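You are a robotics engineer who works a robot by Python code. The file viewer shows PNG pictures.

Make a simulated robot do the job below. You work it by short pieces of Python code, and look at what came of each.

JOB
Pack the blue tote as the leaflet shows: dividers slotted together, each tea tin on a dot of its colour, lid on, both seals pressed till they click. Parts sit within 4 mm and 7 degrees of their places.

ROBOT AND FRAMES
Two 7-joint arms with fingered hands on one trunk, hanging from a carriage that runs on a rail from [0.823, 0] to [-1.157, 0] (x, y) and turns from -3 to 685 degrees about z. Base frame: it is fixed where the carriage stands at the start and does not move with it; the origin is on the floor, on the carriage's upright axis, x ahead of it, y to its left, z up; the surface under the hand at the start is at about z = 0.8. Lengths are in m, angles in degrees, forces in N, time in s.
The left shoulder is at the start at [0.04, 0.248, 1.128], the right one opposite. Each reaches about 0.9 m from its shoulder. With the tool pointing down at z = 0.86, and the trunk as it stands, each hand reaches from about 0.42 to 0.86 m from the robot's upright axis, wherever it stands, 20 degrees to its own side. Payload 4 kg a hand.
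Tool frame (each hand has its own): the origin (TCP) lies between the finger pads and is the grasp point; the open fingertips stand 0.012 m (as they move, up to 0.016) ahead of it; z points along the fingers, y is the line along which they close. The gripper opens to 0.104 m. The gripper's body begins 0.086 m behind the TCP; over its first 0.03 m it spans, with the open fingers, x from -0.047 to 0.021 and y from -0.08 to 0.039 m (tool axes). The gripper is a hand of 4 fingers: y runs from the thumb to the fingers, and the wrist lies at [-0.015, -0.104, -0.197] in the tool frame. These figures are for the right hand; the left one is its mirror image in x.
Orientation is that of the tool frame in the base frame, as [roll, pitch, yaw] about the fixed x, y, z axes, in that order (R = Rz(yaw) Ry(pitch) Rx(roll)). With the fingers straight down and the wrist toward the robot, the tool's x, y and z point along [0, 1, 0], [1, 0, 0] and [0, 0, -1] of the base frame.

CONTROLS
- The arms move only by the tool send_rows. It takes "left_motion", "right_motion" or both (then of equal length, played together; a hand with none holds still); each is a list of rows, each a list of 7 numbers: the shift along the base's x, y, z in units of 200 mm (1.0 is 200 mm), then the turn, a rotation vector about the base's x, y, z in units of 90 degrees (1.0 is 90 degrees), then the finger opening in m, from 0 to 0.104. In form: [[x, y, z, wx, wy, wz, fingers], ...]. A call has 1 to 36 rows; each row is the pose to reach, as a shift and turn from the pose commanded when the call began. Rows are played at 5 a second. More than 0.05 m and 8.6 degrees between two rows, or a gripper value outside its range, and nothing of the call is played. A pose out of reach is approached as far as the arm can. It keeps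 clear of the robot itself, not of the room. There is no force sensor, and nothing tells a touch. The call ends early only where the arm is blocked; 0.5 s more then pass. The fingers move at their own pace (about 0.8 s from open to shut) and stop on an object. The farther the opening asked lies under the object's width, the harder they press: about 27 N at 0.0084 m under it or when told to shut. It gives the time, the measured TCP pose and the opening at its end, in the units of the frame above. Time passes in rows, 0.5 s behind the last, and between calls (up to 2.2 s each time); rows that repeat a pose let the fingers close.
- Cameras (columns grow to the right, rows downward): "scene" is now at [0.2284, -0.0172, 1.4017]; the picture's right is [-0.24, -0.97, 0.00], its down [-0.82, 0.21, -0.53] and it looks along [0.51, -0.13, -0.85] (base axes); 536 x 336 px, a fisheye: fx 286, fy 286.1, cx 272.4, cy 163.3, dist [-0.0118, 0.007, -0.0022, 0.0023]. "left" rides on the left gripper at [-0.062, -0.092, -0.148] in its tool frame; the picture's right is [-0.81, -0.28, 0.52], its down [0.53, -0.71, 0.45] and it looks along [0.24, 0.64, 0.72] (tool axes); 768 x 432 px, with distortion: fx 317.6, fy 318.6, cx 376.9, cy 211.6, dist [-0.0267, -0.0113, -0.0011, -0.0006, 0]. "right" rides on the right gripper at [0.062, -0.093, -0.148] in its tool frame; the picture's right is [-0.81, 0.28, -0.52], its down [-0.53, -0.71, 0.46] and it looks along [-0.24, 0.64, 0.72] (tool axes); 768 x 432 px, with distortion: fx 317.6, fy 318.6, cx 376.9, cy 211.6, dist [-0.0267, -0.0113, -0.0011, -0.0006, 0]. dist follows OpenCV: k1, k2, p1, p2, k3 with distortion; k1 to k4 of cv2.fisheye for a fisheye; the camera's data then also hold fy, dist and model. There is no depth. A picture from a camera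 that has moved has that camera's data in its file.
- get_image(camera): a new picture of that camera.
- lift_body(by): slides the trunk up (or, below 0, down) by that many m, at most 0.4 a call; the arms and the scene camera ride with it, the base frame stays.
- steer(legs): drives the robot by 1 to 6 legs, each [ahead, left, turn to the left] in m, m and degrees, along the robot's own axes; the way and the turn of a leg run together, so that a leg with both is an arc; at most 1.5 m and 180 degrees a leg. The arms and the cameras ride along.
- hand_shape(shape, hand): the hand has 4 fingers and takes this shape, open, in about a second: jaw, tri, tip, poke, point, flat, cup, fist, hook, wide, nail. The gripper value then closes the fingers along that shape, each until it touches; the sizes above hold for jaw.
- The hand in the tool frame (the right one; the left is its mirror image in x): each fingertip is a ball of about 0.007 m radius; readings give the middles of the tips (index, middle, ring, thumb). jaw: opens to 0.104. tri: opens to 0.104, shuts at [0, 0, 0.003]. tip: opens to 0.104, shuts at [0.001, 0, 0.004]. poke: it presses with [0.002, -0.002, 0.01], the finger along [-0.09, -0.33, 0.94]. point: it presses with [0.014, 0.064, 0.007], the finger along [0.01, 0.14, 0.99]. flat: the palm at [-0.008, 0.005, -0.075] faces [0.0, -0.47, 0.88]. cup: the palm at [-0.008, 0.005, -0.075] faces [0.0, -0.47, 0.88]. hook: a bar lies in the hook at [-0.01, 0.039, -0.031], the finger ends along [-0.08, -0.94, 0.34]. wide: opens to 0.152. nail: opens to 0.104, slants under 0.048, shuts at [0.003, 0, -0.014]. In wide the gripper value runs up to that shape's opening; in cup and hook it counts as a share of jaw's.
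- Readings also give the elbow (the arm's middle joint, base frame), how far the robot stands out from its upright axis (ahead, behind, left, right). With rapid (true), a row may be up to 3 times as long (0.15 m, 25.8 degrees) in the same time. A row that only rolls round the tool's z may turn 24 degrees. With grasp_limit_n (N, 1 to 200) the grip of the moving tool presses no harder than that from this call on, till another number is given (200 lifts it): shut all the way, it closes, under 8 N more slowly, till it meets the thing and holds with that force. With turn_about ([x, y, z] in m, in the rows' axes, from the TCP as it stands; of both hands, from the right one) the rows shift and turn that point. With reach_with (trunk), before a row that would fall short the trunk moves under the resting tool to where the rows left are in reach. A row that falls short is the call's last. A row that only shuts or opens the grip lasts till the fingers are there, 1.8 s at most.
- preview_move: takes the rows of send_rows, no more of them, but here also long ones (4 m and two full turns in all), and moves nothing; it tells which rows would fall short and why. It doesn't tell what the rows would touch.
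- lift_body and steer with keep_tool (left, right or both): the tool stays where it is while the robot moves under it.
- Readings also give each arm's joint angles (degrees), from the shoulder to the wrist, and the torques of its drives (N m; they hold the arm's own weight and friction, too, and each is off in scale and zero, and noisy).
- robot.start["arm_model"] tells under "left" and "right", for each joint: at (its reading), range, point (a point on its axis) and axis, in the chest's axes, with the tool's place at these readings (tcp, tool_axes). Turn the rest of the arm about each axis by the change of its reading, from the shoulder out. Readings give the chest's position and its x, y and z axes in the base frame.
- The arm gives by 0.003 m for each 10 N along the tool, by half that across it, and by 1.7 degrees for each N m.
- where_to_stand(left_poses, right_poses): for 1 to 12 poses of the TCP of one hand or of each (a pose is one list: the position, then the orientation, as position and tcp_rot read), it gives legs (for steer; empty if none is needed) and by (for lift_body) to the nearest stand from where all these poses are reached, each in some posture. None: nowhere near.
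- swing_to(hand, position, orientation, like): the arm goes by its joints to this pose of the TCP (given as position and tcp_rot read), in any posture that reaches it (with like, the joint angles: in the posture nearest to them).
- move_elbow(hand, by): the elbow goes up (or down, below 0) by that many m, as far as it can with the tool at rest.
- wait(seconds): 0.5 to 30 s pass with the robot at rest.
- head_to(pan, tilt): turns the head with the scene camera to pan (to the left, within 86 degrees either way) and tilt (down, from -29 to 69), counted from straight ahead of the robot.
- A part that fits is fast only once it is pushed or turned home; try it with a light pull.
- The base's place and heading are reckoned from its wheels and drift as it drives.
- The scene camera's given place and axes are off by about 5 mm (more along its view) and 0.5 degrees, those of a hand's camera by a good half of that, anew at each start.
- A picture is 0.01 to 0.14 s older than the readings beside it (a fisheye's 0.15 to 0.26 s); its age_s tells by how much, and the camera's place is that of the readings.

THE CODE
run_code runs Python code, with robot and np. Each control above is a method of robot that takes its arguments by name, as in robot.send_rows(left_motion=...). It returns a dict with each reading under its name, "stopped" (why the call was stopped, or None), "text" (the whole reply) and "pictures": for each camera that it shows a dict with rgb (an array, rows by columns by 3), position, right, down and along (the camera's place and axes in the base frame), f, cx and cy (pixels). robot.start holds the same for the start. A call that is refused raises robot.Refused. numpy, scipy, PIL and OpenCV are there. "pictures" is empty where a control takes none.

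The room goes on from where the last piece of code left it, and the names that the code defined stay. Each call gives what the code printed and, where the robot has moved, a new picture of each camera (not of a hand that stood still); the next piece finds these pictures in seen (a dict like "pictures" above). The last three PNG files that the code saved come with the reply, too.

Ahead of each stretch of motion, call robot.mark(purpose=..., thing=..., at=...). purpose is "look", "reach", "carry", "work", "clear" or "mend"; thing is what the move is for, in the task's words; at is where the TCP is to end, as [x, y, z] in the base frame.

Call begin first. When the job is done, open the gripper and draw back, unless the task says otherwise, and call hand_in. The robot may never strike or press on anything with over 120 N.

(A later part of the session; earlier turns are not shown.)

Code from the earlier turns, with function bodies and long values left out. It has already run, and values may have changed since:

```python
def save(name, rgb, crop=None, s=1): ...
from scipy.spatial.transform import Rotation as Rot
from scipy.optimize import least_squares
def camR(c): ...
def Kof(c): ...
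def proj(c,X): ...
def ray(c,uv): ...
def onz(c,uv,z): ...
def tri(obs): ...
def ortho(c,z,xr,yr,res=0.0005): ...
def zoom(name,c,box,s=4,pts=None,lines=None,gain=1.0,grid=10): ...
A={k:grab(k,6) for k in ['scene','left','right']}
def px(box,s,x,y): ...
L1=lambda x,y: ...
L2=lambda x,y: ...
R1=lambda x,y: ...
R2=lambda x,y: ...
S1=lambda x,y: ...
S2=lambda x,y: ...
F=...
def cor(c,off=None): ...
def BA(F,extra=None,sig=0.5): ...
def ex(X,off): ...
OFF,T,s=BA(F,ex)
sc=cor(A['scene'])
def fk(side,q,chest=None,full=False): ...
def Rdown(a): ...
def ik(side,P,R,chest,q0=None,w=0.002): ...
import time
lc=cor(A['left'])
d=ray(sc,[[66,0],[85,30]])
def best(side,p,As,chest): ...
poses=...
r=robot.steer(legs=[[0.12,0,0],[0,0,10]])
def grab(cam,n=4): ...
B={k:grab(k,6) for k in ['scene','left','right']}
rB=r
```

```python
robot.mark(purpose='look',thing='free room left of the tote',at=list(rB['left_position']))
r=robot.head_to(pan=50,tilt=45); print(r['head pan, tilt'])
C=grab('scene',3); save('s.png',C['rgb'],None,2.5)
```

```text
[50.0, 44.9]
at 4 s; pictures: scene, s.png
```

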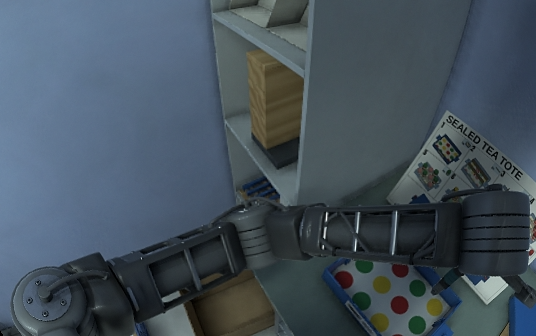

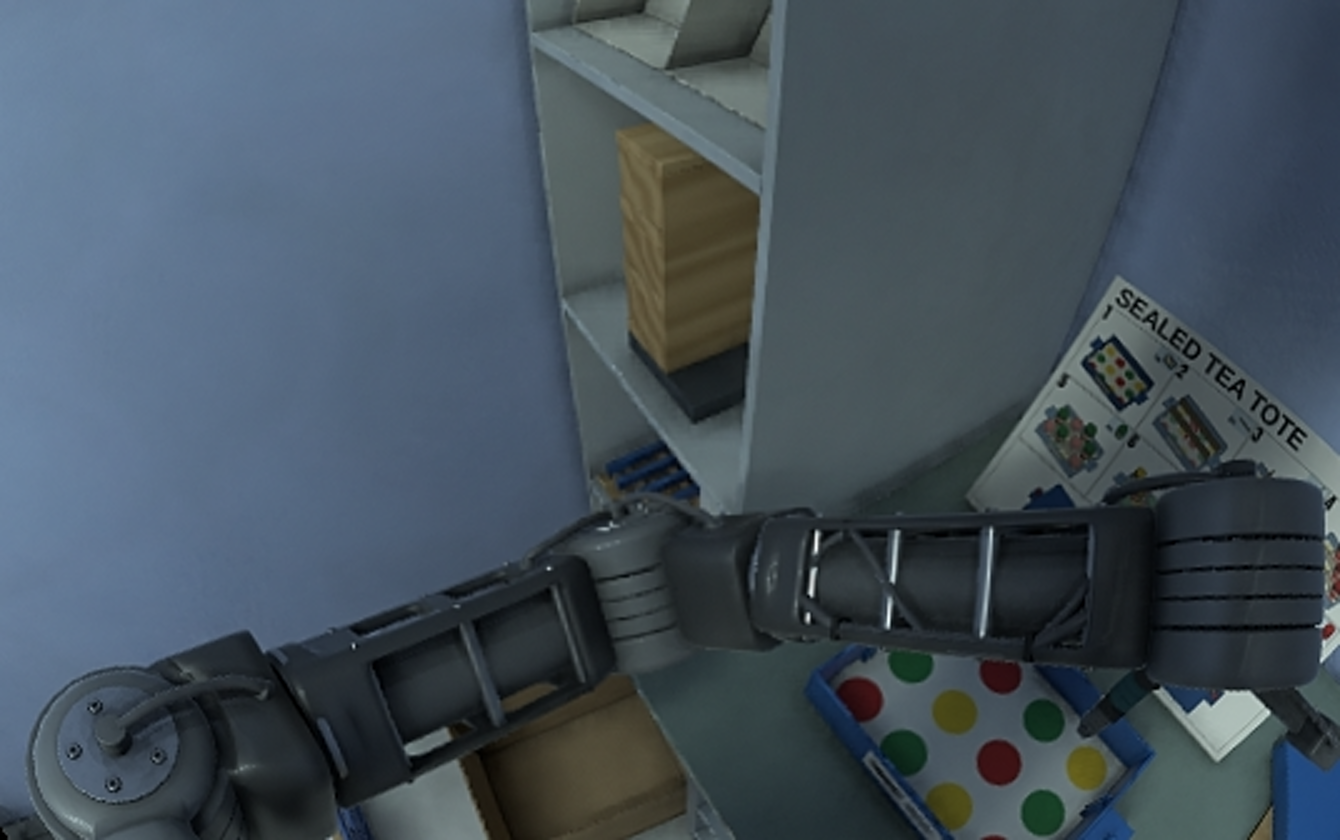

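```python
cc=cor(C)
d=ray(cc,np.array([[778,30],[745,480]])/2.5); 
for y in (.385,.40): print([cc['position']+di*(y-cc['position'][1])/di[1] for di in d])
d=ray(cc,np.array([[528,30],[585,480]])/2.5)
for x in (.5,.55): print([cc['position']+di*(x-cc['position'][0])/di[0] for di in d])
from scipy.spatial.transform import Slerp
from scipy.interpolate import PchipInterpolator
def Rof(r,side): return Rot.from_euler('xyz',r[side+'_tcp_rot'],degrees=True).as_matrix()
CMD={s:[np.array(rB[s+'_position']),Rof(rB,s),0.104] for s in ('left','right')}
LOG=[]
def path(side,wps,step=0.035,ang=7.5,ease=True,n=None):
    """wps: list of (pos,R,grip). Smooth rows through the waypoints."""
    P=[CMD[side][0]]+[np.array(w[0],float) for w in wps]; R=[CMD[side][1]]+[w[1] for w in wps]; G=[CMD[side][2]]+[w[2] for w in wps]
    c=[0]
    for i in range(len(P)-1):
        st=wps[i][3] if len(wps[i])>3 else step
        c.append(c[-1]+max(np.linalg.norm(P[i+1]-P[i])/st,np.degrees(Rot.from_matrix(R[i+1]@R[i].T).magnitude())/ang,abs(G[i+1]-G[i])/0.025,0.3))
    c=np.array(c); fp=PchipInterpolator(c,np.array(P)); fr=Slerp(c,Rot.from_matrix(R))
    N=n or int(np.ceil(c[-1]))+(1 if ease else 0)
    while True:
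        if ease and N>2:
            w=np.ones(N); w[0]=.55; w[-1]=.5; s=np.cumsum(w)/w.sum()*c[-1]
        else: s=np.arange(1,N+1)/N*c[-1]
        s=np.clip(s,0,c[-1]); ps=fp(s); rs=fr(s); gs=np.interp(s,c,G)
        dp=np.linalg.norm(np.diff(np.vstack([P[0],ps]),axis=0),axis=1).max()
        al=Rot.from_matrix(np.concatenate([R[0][None],rs.as_matrix()])); da=np.degrees((al[1:]*al[:-1].inv()).magnitude()).max()
        if dp<0.049 and da<8.4: break
        N+=1
    return [(ps[i],rs[i].as_matrix(),float(gs[i])) for i in range(N)]
def torows(side,poses):
    p0,R0,_=CMD[side]; rows=[]; prev=np.zeros(3)
    for p,R,g in poses:
        rv=Rot.from_matrix(R@R0.T).as_rotvec(); n=np.linalg.norm(rv)
        if n>1e-6:
            alt=rv*(1-2*np.pi/n)
            if np.linalg.norm(alt-prev)<np.linalg.norm(rv-prev): rv=alt
        prev=rv
        rows.append([float(v) for v in np.r_[(p-p0)/0.2,np.degrees(rv)/90,g]])
    return rows
def brief(r,side):
    p=np.array(r[side+'_position']); R=Rof(r,side)
    return f"{side} p={p} dp(mm)={np.round((p-CMD[side][0])*1000,1)} drot={np.round(np.degrees(Rot.from_matrix(R@CMD[side][1].T).as_rotvec()),2)} gap={r[side+'_finger_gap']} q={r[side+'_joint angles']} elbow={r[side+'_elbow']}"
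def send(preview=False,**kw):
    global last
    poses={s:kw.pop(s) for s in ('left','right') if s in kw}
    n=max(len(v) for v in poses.values())
    for s in poses: poses[s]=poses[s]+[poses[s][-1]]*(n-len(poses[s]))
    args={s+'_motion':torows(s,v) for s,v in poses.items()}
    if preview:
        r=robot.preview_move(**args); print(n,'rows:',r['text']); return r
    r=robot.send_rows(**args,**kw); last=r
    for s,v in poses.items(): CMD[s]=[v[-1][0].copy(),v[-1][1].copy(),v[-1][2]]
    if r['stopped']: print('STOPPED',r['stopped'],'\n',r['text'])
    for s in poses: print(f"t={r['time_s']} n={n}",brief(r,s))
    LOG.append((r['time_s'],{s:(CMD[s][0].copy(),CMD[s][1].copy(),np.array(r[s+'_position']),Rof(r,s)) for s in poses}))
    return r
pl=path('left',[([0.52,0.20,1.05],Rdown(0),0.09),([0.44,0.40,1.05],Rdown(-25),0.06)])
pr=path('right',[([0.641,-0.333,0.94],Rdown(0),0.04)])
send(preview=True,left=pl,right=pr)
ch=(np.array(rB['chest position']),9.85)
q=rB['left_joint angles']
for p,R,g in pl[::3]+[pl[-1]]:
    q,e,mg=ik('left',p,R,ch,q0=q); print(p,np.round(q),round(e,4),round(mg),fk('left',q,ch,True)[2][3])
```

```text
[array([0.5486, 0.385 , 1.3207]), array([0.5505, 0.385 , 0.9578])]
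[array([0.5602, 0.4   , 1.3158]), array([0.5622, 0.4   , 0.9345])]
[array([0.5   , 0.6466, 1.2711]), array([0.5   , 0.6546, 0.7   ])]
[array([0.55  , 0.8015, 1.23  ]), array([0.55  , 0.8118, 0.5002])]
13 rows: every row is in reach
left fingertips at the last pose, as now bent (base frame): [[0.49, 0.37, 1.047], [0.498, 0.385, 1.046], [0.506, 0.4, 1.05], [0.387, 0.425, 1.048]]
right fingertips at the last pose, as now bent (base frame): [[0.699, -0.328, 0.937], [0.7, -0.345, 0.936], [0.7, -0.362, 0.94], [0.582, -0.334, 0.938]]
[0.6321 0.0874 1.0378] [ 89.  23. -73. 106.  57. -99.  75.] 0.0001 16 [0.4052 0.4015 1.1336]
[0.5565 0.1529 1.0476] [113.  43. -93. 125.  75. -82.  78.] 0.0 19 [0.3167 0.4874 1.2281]
[0.5027 0.2292 1.05  ] [106.  64. -83. 137.  79. -81.  61.] 0.0 7 [0.2284 0.5527 1.1789]
[0.462  0.3175 1.05  ] [ 81.  86. -56. 139.  91. -74.  30.] 0.0 5 [0.1098 0.5768 1.1369]
[0.44 0.4  1.05] [ 73. 102. -52. 131. 108. -66.  -2.] 0.0 13 [0.0271 0.5632 1.1574]
[0.44 0.4  1.05] [ 73. 102. -52. 131. 108. -66.  -2.] 0.0 13 [0.0271 0.5632 1.1574]
at 4 s; pictures: scene
```

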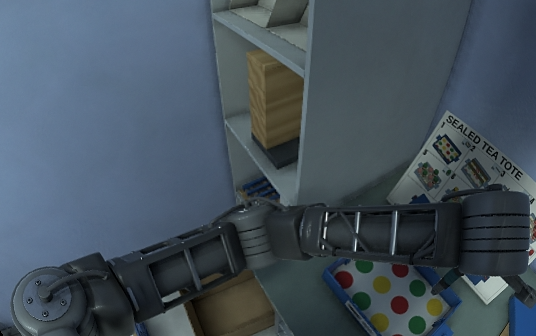

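```python
robot.mark(purpose='reach',thing='long divider',at=[0.641,-0.333,0.93])
robot.head_to(pan=-25,tilt=63)
pr=path('right',[([0.641,-0.333,0.93],Rdown(0),0.036)],n=13)
pl=path('left',[([0.52,0.20,1.05],Rdown(0),0.09),([0.43,0.38,1.05],Rdown(-22),0.06)],n=13)
r=send(left=pl,right=pr); print(r['text'])
D={k:grab(k,5) for k in ['scene','left','right']}; rD=r
```

```text
t=8.9 n=13 left p=[0.4317 0.3806 1.0471] dp(mm)=[ 1.7  0.6 -2.9] drot=[-0.24 -0.33  0.3 ] gap=0.0515 q=[60.5, 105.7, -40.4, 136.0, 108.1, -61.4, 4.1] elbow=[0.0152, 0.5551, 1.1809]
t=8.9 n=13 right p=[ 0.6397 -0.3353  0.9292] dp(mm)=[-1.3 -2.3 -0.8] drot=[ 0.2 -0.1  0.2] gap=0.0374 q=[11.7, 112.1, -21.9, 128.0, 69.3, -44.2, 57.8] elbow=[0.2575, -0.5373, 1.2424]
time_s: 8.9
left_position: [0.4317, 0.3806, 1.0471]
left_tcp_rot: [179.6, 0.1, 68.3]
left_finger_gap: 0.0515
left_shape: jaw
left_fingertips: [[-0.0058, 0.0345, 0.004], [0.0109, 0.035, 0.004], [0.0282, 0.0381, -0.0003], [-0.0002, -0.0296, 0.0027]]
left_joint angles: [60.5, 105.7, -40.4, 136.0, 108.1, -61.4, 4.1]
left_joint torques: [2.85, 4.46, 5.77, -1.94, 0.18, 0.46, 0.09]
left_elbow: [0.0152, 0.5551, 1.1809]
right_position: [0.6397, -0.3353, 0.9292]
right_tcp_rot: [179.9, -0.2, 90.2]
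right_finger_gap: 0.0374
right_shape: jaw
right_fingertips: [[0.0064, 0.0249, 0.0044], [-0.0106, 0.0259, 0.003], [-0.0267, 0.0259, -0.0003], [-0.0002, -0.0244, 0.0034]]
right_joint angles: [11.7, 112.1, -21.9, 128.0, 69.3, -44.2, 57.8]
right_joint torques: [6.6, 9.42, 9.95, -1.22, -0.37, 0.32, 0.1]
right_elbow: [0.2575, -0.5373, 1.2424]
left joints allow a turn about the tool's z of: [110.0, -30.0]
right joints allow a turn about the tool's z of: [140.0, -210.0]
trunk travel left (down, up): [-0.25, 0.513]
robot x, y, heading: [0.1201, -0.0024, 9.7]
stands out: [0.517, 0.094, 0.643, 0.632]
chest position: [0.1189, 0.0002, 1.1271]
chest axes: [[0.9852, 0.1715, -0.0001], [-0.1715, 0.9852, -0.0001], [0.0001, 0.0001, 1.0]]
head pan, tilt: [-25.0, 63.0]
at 9 s; pictures: scene, right, left
```

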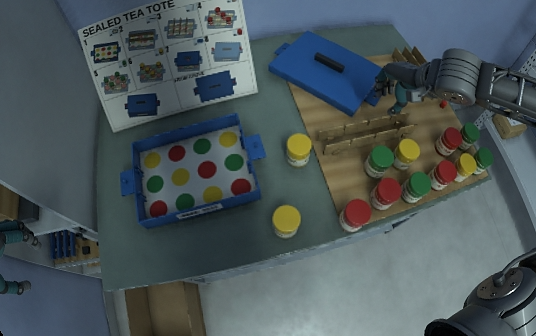

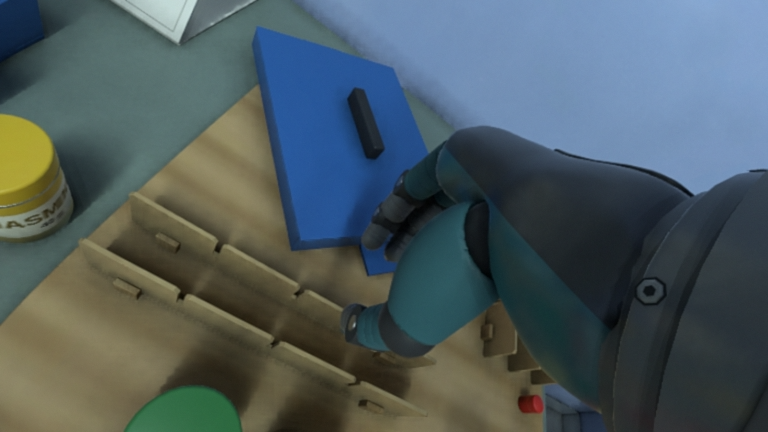

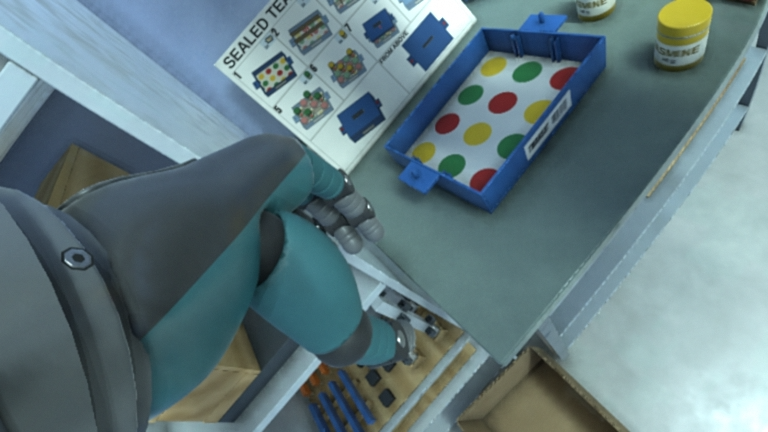

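```python
from scipy.ndimage import map_coordinates
print('cam pose vs reading', D['right']['position'], r['pictures']['right']['position'])
TOTE=np.array([0.639,0.1165,1.6]); ZF=0.809; PIT=0.066
def tw(u,v,z,t=None):
    t=TOTE if t is None else t; a=np.radians(t[2]); return np.array([t[0]+u*np.cos(a)-v*np.sin(a),t[1]+u*np.sin(a)+v*np.cos(a),z])
# rows near->far (i), columns left->right (j)
COL=['RGYR','GYRG','YRGY']
def dotpos(i,j,z=None): return tw((i-1)*PIT,(1.5-j)*PIT,ZF if z is None else z)
def samp(c,X):
    uv=proj(c,X); H,W=c['rgb'].shape[:2]
    ok=(uv[:,0]>1)&(uv[:,0]<W-2)&(uv[:,1]>1)&(uv[:,1]<H-2)&(((X-c['position'])@camR(c))[:,2]>0.02)
    im=c['rgb'].astype(float); v=np.stack([map_coordinates(im[...,k],[uv[:,1],uv[:,0]],order=1,mode='nearest') for k in range(3)],1)
    return v,ok
def iscol(v,col):
    r_,g,b=v[...,0],v[...,1],v[...,2]
    if col=='R': return (r_>1.6*g)&(r_>1.5*b)
    if col=='G': return (g>1.4*r_)&(g>1.25*b)
    return (r_>1.7*b)&(g>1.7*b)&(r_<1.4*g)
def finddot(c,X,col,rad=0.0215):
    X=X.copy(); res=np.linalg.norm(X-c['position'])/c['f']
    for it in range(3):
        pts=[]; rs=np.arange(rad-0.011,rad+0.011,0.0002)
        for th in np.radians(np.arange(0,360,6)):
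            e=np.array([np.cos(th),np.sin(th),0]); v,ok=samp(c,X+rs[:,None]*e)
            m=iscol(v,col)
            if not m[:3].all() or m.all(): continue
            k=np.argmin(m); w=int(max(2.2*res,0.0015)/0.0002)
            if k-w<0 or k+w>=len(rs) or not ok[k-w:k+w+1].all(): continue
            vi,vo=v[k-w],v[k+w]
            if vo.max()/vo.min()>1.45 or vo.min()<55 or vo[2]<vi[2]*1.6: continue
            t=((v[k-w:k+w+1]-vi)@(vo-vi))/((vo-vi)@(vo-vi)); kk=np.argmax(t>0.5)
            rr=rs[k-w+kk-1]+0.0002*(0.5-t[kk-1])/(t[kk]-t[kk-1]); pts.append((X+rr*e)[:2])
        if len(pts)<32: return None
        pts=np.array(pts)
        s=least_squares(lambda p:np.linalg.norm(pts-p[:2],axis=1)-p[2],[X[0],X[1],rad],loss='cauchy',f_scale=0.0004)
        X[:2]=s.x[:2]; rad=s.x[2]
    return X,rad,len(pts),np.std(s.fun)
VIEWS={}
for tag,S in (('A',A),('B',B),('D',D)):
    for k in S: S[k]['name']=k; S[k]['tag']=tag+k[0]; VIEWS[tag+k[0]]=S[k]
C['tag']='Cs'; VIEWS['Cs']=C
DOTS={}
def detdots(c,pr=True):
    cc=cor(c); out=[]
    for i in range(3):
        for j in range(4):
            o=finddot(cc,dotpos(i,j),COL[i][j])
            if o is None: continue
            DOTS[(c['tag'],i,j)]=(proj(cc,o[0])[0],o[2]); out.append(f"{i}{j}:{np.round((o[0]-dotpos(i,j))[:2]*1000,1)} r{o[1]*1000:.1f} n{o[2]}")
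    if pr: print(c['tag'],' '.join(out))
for t,c in VIEWS.items(): detdots(c)
zoom('r.png',D['right'],(60,170,260,330),7,gain=1.5)
zoom('r2.png',D['right'],(250,270,450,432),7,gain=1.6)
zoom('r3.png',B['right'],(140,220,360,400),7,gain=1.6)
```

```text
Traceback (most recent call last):
  File "code13", line 3, in <module>
    print('cam pose vs reading', D['right']['position'], r['pictures']['right']['position'])
                                                         ~~~~~~~~~~~~~^^^^^^^^^
KeyError: 'right'
at 9 s; pictures: none, as the robot has not moved
```

```python
from scipy.ndimage import map_coordinates
TOTE=np.array([0.639,0.1165,1.6]); ZF=0.809; PIT=0.066
def tw(u,v,z,t=None):
    t=TOTE if t is None else t; a=np.radians(t[2]); return np.array([t[0]+u*np.cos(a)-v*np.sin(a),t[1]+u*np.sin(a)+v*np.cos(a),z])
COL=['RGYR','GYRG','YRGY']  # rows near->far (i), columns left->right (j)
def dotpos(i,j,z=None): return tw((i-1)*PIT,(1.5-j)*PIT,ZF if z is None else z)
def samp(c,X):
    uv=proj(c,X); H,W=c['rgb'].shape[:2]
    ok=(uv[:,0]>1)&(uv[:,0]<W-2)&(uv[:,1]>1)&(uv[:,1]<H-2)&(((X-c['position'])@camR(c))[:,2]>0.02)
    v=np.stack([map_coordinates(c['rgb'][...,k],[uv[:,1],uv[:,0]],order=1,mode='nearest',output=float) for k in range(3)],1)
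    return v,ok
def iscol(v,col):
    r_,g,b=v[...,0],v[...,1],v[...,2]
    if col=='R': return (r_>1.6*g)&(r_>1.5*b)
    if col=='G': return (g>1.4*r_)&(g>1.25*b)
    return (r_>1.7*b)&(g>1.7*b)&(r_<1.4*g)
def finddot(c,X,col,rad=0.0215):
    X=X.copy(); res=np.linalg.norm(X-c['position'])/c['f']
    for it in range(3):
        pts=[]; rs=np.arange(rad-0.011,rad+0.011,0.0002)
        for th in np.radians(np.arange(0,360,6)):
            e=np.array([np.cos(th),np.sin(th),0]); v,ok=samp(c,X+rs[:,None]*e)
            m=iscol(v,col)
            if not m[:3].all() or m.all(): continue
            k=np.argmin(m); w=int(max(2.0*res,0.0015)/0.0002)
            if k-w<0 or k+w>=len(rs) or not ok[k-w:k+w+1].all(): continue
            vi,vo=v[k-w],v[k+w]
            if vo.max()/vo.min()>1.45 or vo.min()<55 or vo[2]<vi[2]*1.6: continue
            t=((v[k-w:k+w+1]-vi)@(vo-vi))/((vo-vi)@(vo-vi)); kk=np.argmax(t>0.5)
            rr=rs[k-w+kk-1]+0.0002*(0.5-t[kk-1])/(t[kk]-t[kk-1]); pts.append((X+rr*e)[:2])
        if len(pts)<(20 if it==0 else 34): return None
        pts=np.array(pts)
        s=least_squares(lambda p:np.linalg.norm(pts-p[:2],axis=1)-p[2],[X[0],X[1],rad],loss='cauchy',f_scale=0.0004)
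        X[:2]=s.x[:2]; rad=s.x[2]
    return X,rad,len(pts),np.std(s.fun)
VIEWS={}
for tag,S in (('A',A),('B',B),('D',D)):
    for k in S: S[k]['name']=k; S[k]['tag']=tag+k[0]; VIEWS[tag+k[0]]=S[k]
C['tag']='Cs'; VIEWS['Cs']=C
DOTS={}
def detdots(c,pr=True):
    cc=cor(c); out=[]
    for i in range(3):
        for j in range(4):
            o=finddot(cc,dotpos(i,j),COL[i][j])
            if o is None: continue
            DOTS[(c['tag'],i,j)]=(proj(cc,o[0])[0],o[2]); out.append(f"{i}{j}:{np.round((o[0]-dotpos(i,j))[:2]*1000,1)} r{o[1]*1000:.1f} n{o[2]}")
    if pr: print(c['tag'],' '.join(out))
for t,c in VIEWS.items(): detdots(c)
zoom('r.png',D['right'],(60,170,260,330),7,gain=1.5)
zoom('r2.png',D['right'],(250,270,450,432),7,gain=1.6)
zoom('r3.png',B['right'],(140,220,360,400),7,gain=1.6)
```

```text
As 03:[-0.8  0.1] r22.5 n34 12:[-0.8  0.1] r22.5 n60 13:[-0.5  0.6] r22.5 n44 23:[-0.6  0.6] r22.1 n45
Al 00:[-0.3 -0. ] r21.8 n47 03:[-0.3  0.7] r22.2 n46 12:[-0.5  0.7] r22.1 n60 13:[-0.4  0.8] r22.2 n52 22:[-0.6  0.7] r21.9 n60 23:[-0.5  1. ] r21.7 n60
Ar 12:[-1.4  0.4] r22.3 n60 22:[-1.6  0.5] r22.2 n59
Bs 00:[-0.6 -0.9] r22.5 n35 01:[-0.7 -0.6] r22.4 n40 02:[-0.6 -0.2] r22.1 n43 03:[-0.4  0.2] r22.4 n44 10:[-0.7 -0.7] r22.5 n60 11:[-0.8 -0.3] r22.1 n60 12:[-0.7  0. ] r22.5 n60 13:[-0.7  0.3] r22.5 n60 20:[-1.  -0.2] r22.2 n59 21:[-0.6 -0. ] r22.5 n39 22:[-0.7  0.2] r22.4 n46 23:[-0.7  0.3] r22.2 n60
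Bl 02:[1.5 0.5] r22.3 n40 03:[1.6 0.7] r22.4 n60 11:[1.1 0.6] r22.1 n37 12:[1.3 0.8] r22.3 n60 13:[1.4 1. ] r22.4 n60 21:[0.9 0.8] r22.1 n60 22:[1.2 1. ] r22.2 n60 23:[1.3 1.2] r22.2 n60
Br 12:[-2.1 -0.7] r22.2 n37 21:[-2.8 -0.9] r22.2 n41 22:[-2.5 -0.4] r22.3 n44
Ds 00:[-0.6 -1. ] r22.3 n35 01:[-0.8 -0.7] r22.5 n39 02:[-0.7 -0.2] r22.1 n42 03:[-0.6  0.2] r22.5 n43 10:[-1.  -0.8] r22.4 n60 11:[-0.8 -0.4] r22.2 n60 12:[-0.8 -0.1] r22.6 n60 13:[-0.7  0.2] r22.5 n60 20:[-0.9 -0.5] r22.1 n60 21:[-0.9 -0.2] r22.4 n54 22:[-0.8  0.2] r22.5 n57 23:[-0.7  0.3] r22.2 n60
Dl 10:[-1.4  4.4] r21.8 n44 11:[-1.1  4.8] r21.5 n60 12:[-1.   5.3] r21.8 n60 13:[-0.5  5.4] r22.0 n60 20:[-1.8  4.4] r21.1 n49 21:[-1.5  5.1] r21.6 n60 22:[-1.   5.3] r21.8 n60 23:[-0.9  5.7] r21.4 n60
Dr 
Cs 01:[ 2.9 -2.1] r22.5 n34 02:[ 3.1 -1.6] r22.2 n41 10:[ 2.3 -2.2] r22.3 n37 11:[ 2.5 -1.7] r22.1 n60 12:[ 2.6 -1.3] r22.5 n60 13:[ 2.8 -0.6] r22.3 n49 21:[ 1.9 -1.5] r22.3 n39 22:[ 2.1 -1. ] r22.4 n47 23:[ 2.1 -0.3] r22.0 n60
at 9 s; pictures: r.png, r2.png, r3.png
```

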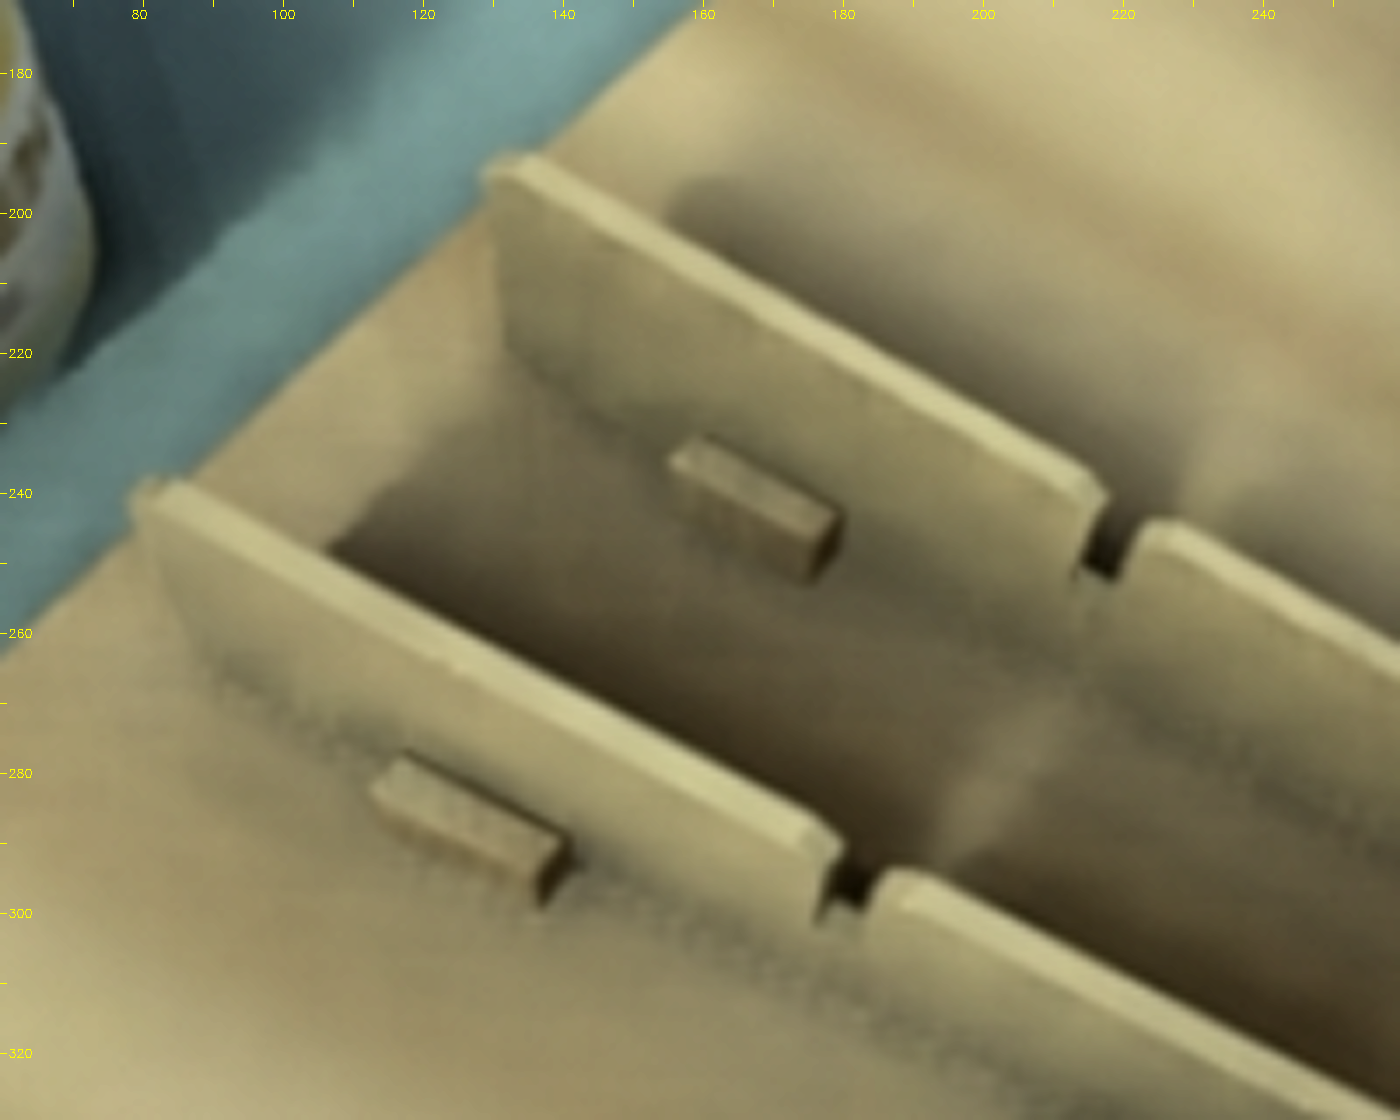

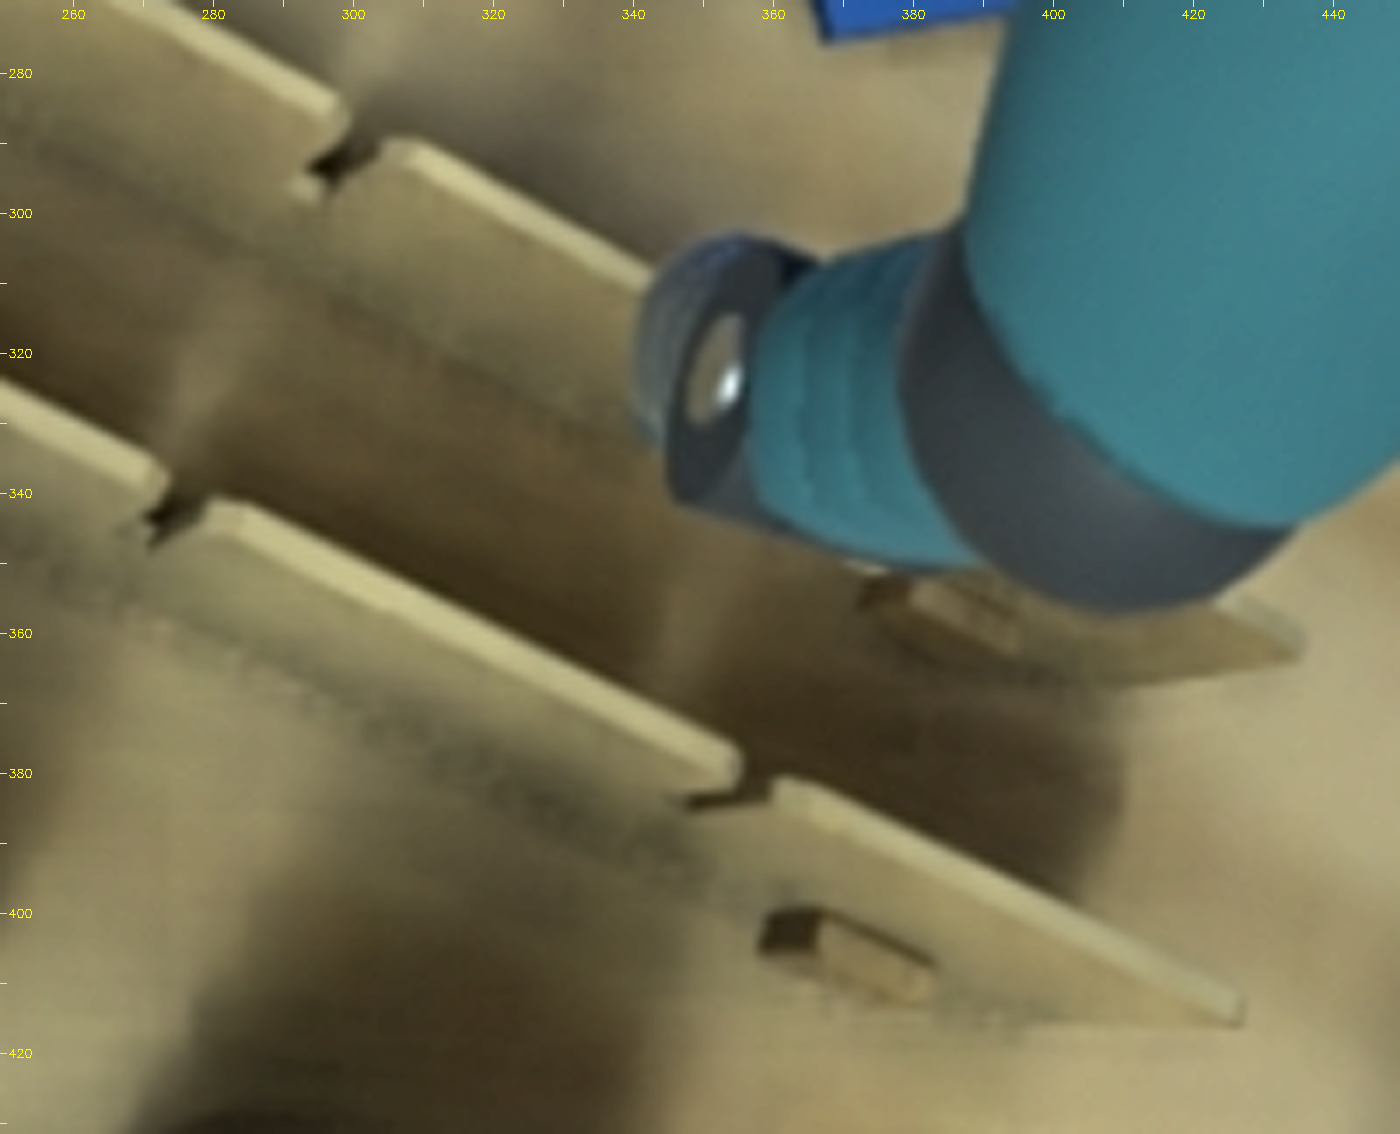

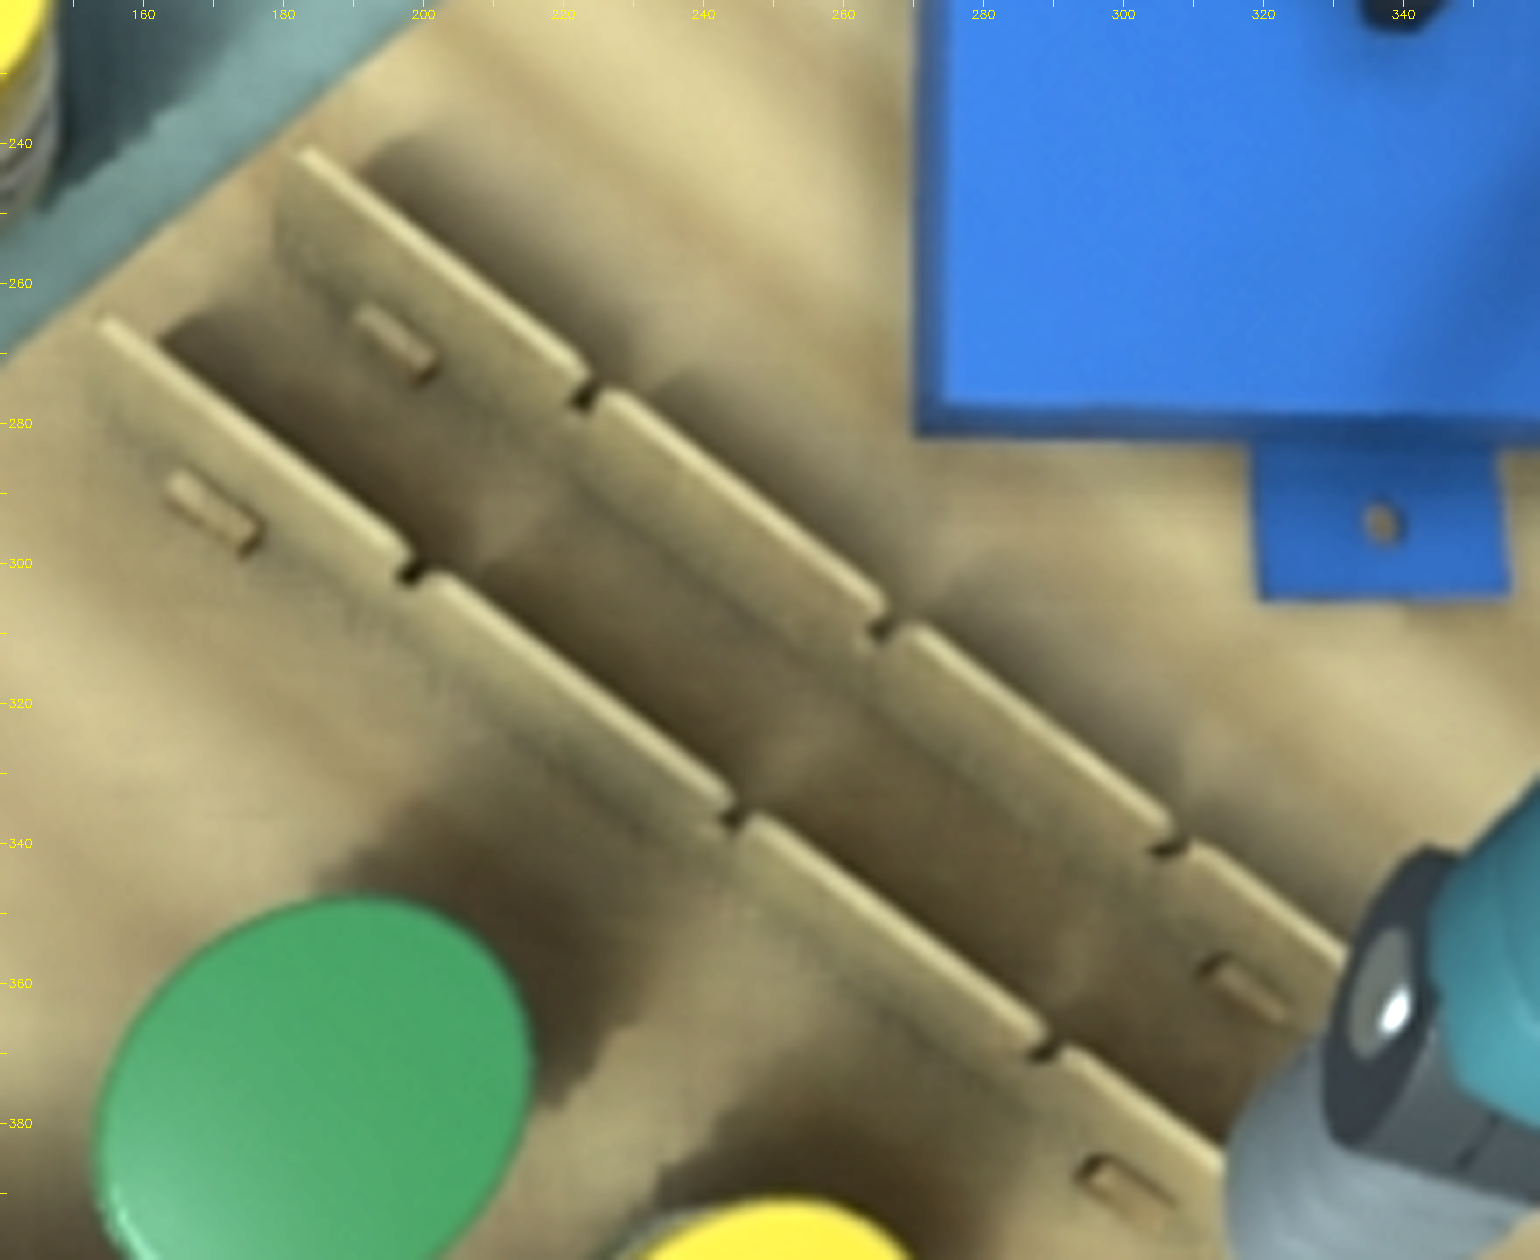

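```python
D1=lambda x,y:(D['right'],px((60,170),7,x,y)); D2=lambda x,y:(D['right'],px((250,270),7,x,y)); B3=lambda x,y:(B['right'],px((140,220),7,x,y))
BL2=lambda x,y:(B['left'],px((490,200),6,x,y)); BL3=lambda x,y:(B['left'],px((295,330),10,x,y))
F['far slot1']+=[D1(1128,502),B3(596,378)]; F['near slot1']+=[D1(862,853),B3(420,562)]
F['far slot2']+=[D2(366,123),B3(893,612)]; F['near slot2']+=[D2(188,488),B3(742,805)]
F['far slot3']+=[B3(1180,832)]; F['near slot3']+=[D2(762,772),B3(1056,1040)]
F['far L top']=[L2(579,653),R2(232,572),D1(515,164),B3(305,153)]; F['near L top']=[L2(680,746),R2(122,669),D1(165,492),B3(104,321)]
F['far R top']+=[D2(1296,638)]; F['near R top']+=[D2(1232,1002)]
F['lid hole']+=[B3(1385,523)]; F['lid NR bot']+=[B3(915,437)]; F['lid NR top']+=[B3(945,405)]
F['tote FR top']+=[BL2(213,87)]; F['tab far']+=[BL2(643,368)]; F['tab near']+=[BL2(882,748)]; F['pin tip']+=[BL2(652,578)]
for k in ['red dot r2c3','green dot r3c3']: F.pop(k,None)
VOFF={}
def applyoff(c,o):
    R=camR(c); d=dict(c); d['position']=c['position']+R@o[:3]; d['right'],d['down'],d['along']=(R@Rot.from_rotvec(o[3:]).as_matrix()).T; return d
def cor(c,view=True):
    o=OFF[c['name']]+(VOFF.get(c.get('tag'),0) if view else 0); return applyoff(c,o)
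def BA2(F,ex=None,tags=None,pr=True):
    global OFF,VOFF,T,TOTE,ZF,PIT
    keys=list(F); X0=np.array([T[k] if k in T else tri([(cor(c),uv) for c,uv in F[k]])[0] for k in keys]); names=['scene','left','right']
    tags=list(VIEWS) if tags is None else tags
    pri={'scene':np.r_[.005,.005,.008,[np.radians(.5)]*3],'left':np.r_[.003,.003,.004,[np.radians(.3)]*3],'right':np.r_[.003,.003,.004,[np.radians(.3)]*3]}
    ob={t:([],[],[]) for t in tags}
    for n,k in enumerate(keys):
        for c,uv in F[k]:
            if c['tag'] in ob: ob[c['tag']][0].append(12+n); ob[c['tag']][1].append(uv); ob[c['tag']][2].append(0.5)
    for (t,i,j),(uv,n) in DOTS.items():
        if t in ob: ob[t][0].append(i*4+j); ob[t][1].append(uv); ob[t][2].append(0.12 if n>50 else 0.25)
    tags=[t for t in tags if ob[t][0]]; nv=len(tags)
    g=np.array([[(i-1),(1.5-j)] for i in range(3) for j in range(4)])
    def vs(t): return np.r_[[.0015]*3,[np.radians(.15)]*3] if t[0] in 'AC' and len(t)==2 else np.r_[[.0007]*3,[np.radians(.12)]*3]
    def res(p):
        off={n:p[6*i:6*i+6] for i,n in enumerate(names)}; tt=p[18:23]; V=p[23:23+6*nv].reshape(-1,6); X=p[23+6*nv:].reshape(-1,3)
        a=tt[2]; Dd=np.c_[tt[:2]+tt[4]*g@np.array([[np.cos(a),np.sin(a)],[-np.sin(a),np.cos(a)]]),np.full(12,tt[3])]
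        XX=np.vstack([Dd,X]); r=[]
        for t,v in zip(tags,V):
            c=VIEWS[t]; idx,uv,sg=ob[t]
            r.append(((proj(applyoff(c,off[c['name']]+v),XX[idx])-uv)/np.array(sg)[:,None]).ravel()); r.append(v/vs(t))
        for n in names: r.append(off[n]/pri[n])
        if ex: r.append(np.array(ex(dict(zip(keys,X)),tt)))
        return np.concatenate(r)
    p0=np.r_[np.concatenate([OFF[n] for n in names]),TOTE[:2],np.radians(TOTE[2]),ZF,PIT,np.concatenate([VOFF.get(t,np.zeros(6)) for t in tags]),X0.ravel()]
    s=least_squares(res,p0,loss='soft_l1',f_scale=2,x_scale=0.003,max_nfev=25); p=s.x
    OFF={n:p[6*i:6*i+6] for i,n in enumerate(names)}; TOTE=np.r_[p[18:20],np.degrees(p[20])]; ZF=p[21]; PIT=p[22]
    VOFF.update({t:p[23+6*i:29+6*i] for i,t in enumerate(tags)}); T.update(dict(zip(keys,p[23+6*nv:].reshape(-1,3))))
    sd=np.sqrt(np.diag(np.linalg.pinv(s.jac.T@s.jac)))
    if pr:
        for i,k in enumerate(names): print(k,np.round(OFF[k][:3]*1000,1),np.round(np.degrees(OFF[k][3:]),2),'sd',np.round(sd[6*i:6*i+3]*1000,1))
        print('TOTE',TOTE,ZF,PIT,'sd',sd[18:23],'cost',s.cost)
        for t in tags: print(t,np.round(VOFF[t][:3]*1000,1),np.round(np.degrees(VOFF[t][3:]),2),end='; ')
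        print()
def ex(X,tt):
    r=[0]
    for g in [['lid NL top','lid NR top','lid FL top','lid FR top'],['far slot1','far slot2','far slot3','near slot1','near slot2','near slot3','far L top','near L top','far R top','near R top'],['tote NR top','tote FR top']]:
        if all(k in X for k in g):
            z=np.array([X[k][2] for k in g]); r+=list((z-z.mean())/0.0005)
    return r
t0=time.time(); BA2(F,ex); print(time.time()-t0)
def tinv(p,t=None):
    t=TOTE if t is None else t; a=np.radians(t[2]); d=np.asarray(p)[:2]-t[:2]; return np.array([d[0]*np.cos(a)+d[1]*np.sin(a),-d[0]*np.sin(a)+d[1]*np.cos(a),p[2]])
for k in F: print(k,T[k],tinv(T[k]) if k[:3] in('tot','tab','pin') else '',np.round(max(np.abs(proj(cor(c),T[k])[0]-uv).max() for c,uv in F[k]),1))
```

```text
scene [ 3.   2.8 -4.1] [-0.6  -0.11  0.11] sd [1.7 2.2 2.5]
left [-1.7 -2.   3.6] [0.06 0.11 0.17] sd [1.7 1.8 2.2]
right [ 0.2 -2.1  5. ] [-0.2   0.03 -0.16] sd [2.  2.  2.3]
TOTE [0.6424 0.1191 1.6897] 0.8056287156992915 0.06601159134621248 sd [0.0014 0.0014 0.0024 0.0027 0.0002] cost 57.561767327086514
As [ 0.6  0.6 -0.2] [-0.01 -0.03  0.04]; Al [-0.6 -0.5  0.7] [-0.07 -0.01 -0.07]; Ar [0.1 0.4 0.5] [-0.03 -0.12 -0.01]; Bs [ 0.  -0.   0.2] [-0.01  0.02 -0.03]; Bl [0.2 0.3 0.2] [-0.04  0.02  0.05]; Br [-0.1 -0.4 -0.2] [0.01 0.04 0.05]; Ds [-0.   0.  -0.1] [-0.03 -0.01 -0.03]; Dl [-0.1 -0.3 -0.2] [0.11 0.01 0.02]; Dr [0.1 0.2 0.2] [-0.02  0.04 -0.07]; Cs [-0.5 -0.4  0. ] [0.04 0.01 0.05]; 
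1.878354549407959
tote NR top [ 0.5441 -0.0174  0.8503] [-0.1023 -0.1335  0.8503] 1.0
tote FR top [ 0.7495 -0.0127  0.8504] [ 0.1032 -0.1349  0.8504] 0.5
tab near [ 0.6176 -0.0514  0.8495] [-0.0298 -0.1697  0.8495] 1.1
tab far [ 0.6773 -0.0498  0.8509] [ 0.0299 -0.1698  0.8509] 0.6
pin tip [ 0.6444 -0.035   0.8696] [-0.0025 -0.1541  0.8696] 1.2
tote NR bot [ 0.5433 -0.0193  0.8015] [-0.1031 -0.1354  0.8015] 0.4
ytin [ 0.6171 -0.126   0.8694]  0.4
lid NL top [ 0.904  -0.1321  0.8337]  0.7
lid NR top [ 0.6912 -0.2985  0.8336]  1.0
lid NR bot [ 0.6914 -0.2991  0.8095]  0.3
lid FL top [ 1.0315 -0.293   0.8336]  0.1
lid FR top [ 0.8194 -0.4599  0.8337]  0.7
lid hole [ 0.7404 -0.3913  0.8119]  0.3
hdl L top [ 0.895  -0.2688  0.8559]  0.2
hdl R top [ 0.8239 -0.3212  0.8571]  0.5
far slot1 [ 0.6476 -0.2498  0.8508]  0.7
far slot2 [ 0.6472 -0.3157  0.851 ]  0.6
far slot3 [ 0.6475 -0.3816  0.8511]  0.5
near slot1 [ 0.6073 -0.2498  0.851 ]  0.6
near slot2 [ 0.6074 -0.3157  0.8508]  0.6
near slot3 [ 0.6073 -0.3824  0.8509]  0.4
near L top [ 0.6071 -0.1875  0.851 ]  1.4
near L bot [ 0.6061 -0.1845  0.8143]  0.3
far L top [ 0.6471 -0.1873  0.8509]  0.4
near R top [ 0.6066 -0.4454  0.851 ]  0.2
far R top [ 0.6471 -0.446   0.851 ]  0.4
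at 9 s; pictures: none, as the robot has not moved
```

```python
def ball(c,X,rad):
    d=X-c['position']; d/=np.linalg.norm(d); a=np.cross(d,[0,0,1]); a/=np.linalg.norm(a); b=np.cross(d,a); th=np.linspace(0,2*np.pi,25)
    return X+rad*(np.cos(th)[:,None]*a+np.sin(th)[:,None]*b)
def tipsW(r,side='right'): return np.array(r[side+'_position'])+np.array(r[side+'_fingertips'])@Rof(r,side).T
for nm,c,rr,box in (('a.png',B['right'],rB,(290,150,470,432)),('b.png',D['right'],rD,(320,180,460,360))):
    cc=cor(c,False); zoom(nm,cc,box,5 if nm=='a.png' else 7,lines=[ball(cc,X,0.007) for X in tipsW(rr)],gain=1.5)
    R=Rof(rr,'right'); print((c['position']-rr['right_position'])@R, camR(c).T@R)
```

```text
[ 0.0597 -0.0944 -0.1493] [[-0.8097  0.2775 -0.5171]
 [-0.5352 -0.7107  0.4566]
 [-0.2408  0.6464  0.724 ]]
[ 0.0631 -0.0932 -0.15  ] [[-0.811   0.2731 -0.5173]
 [-0.5315 -0.7134  0.4566]
 [-0.2444  0.6453  0.7238]]
at 9 s; pictures: a.png, b.png
```

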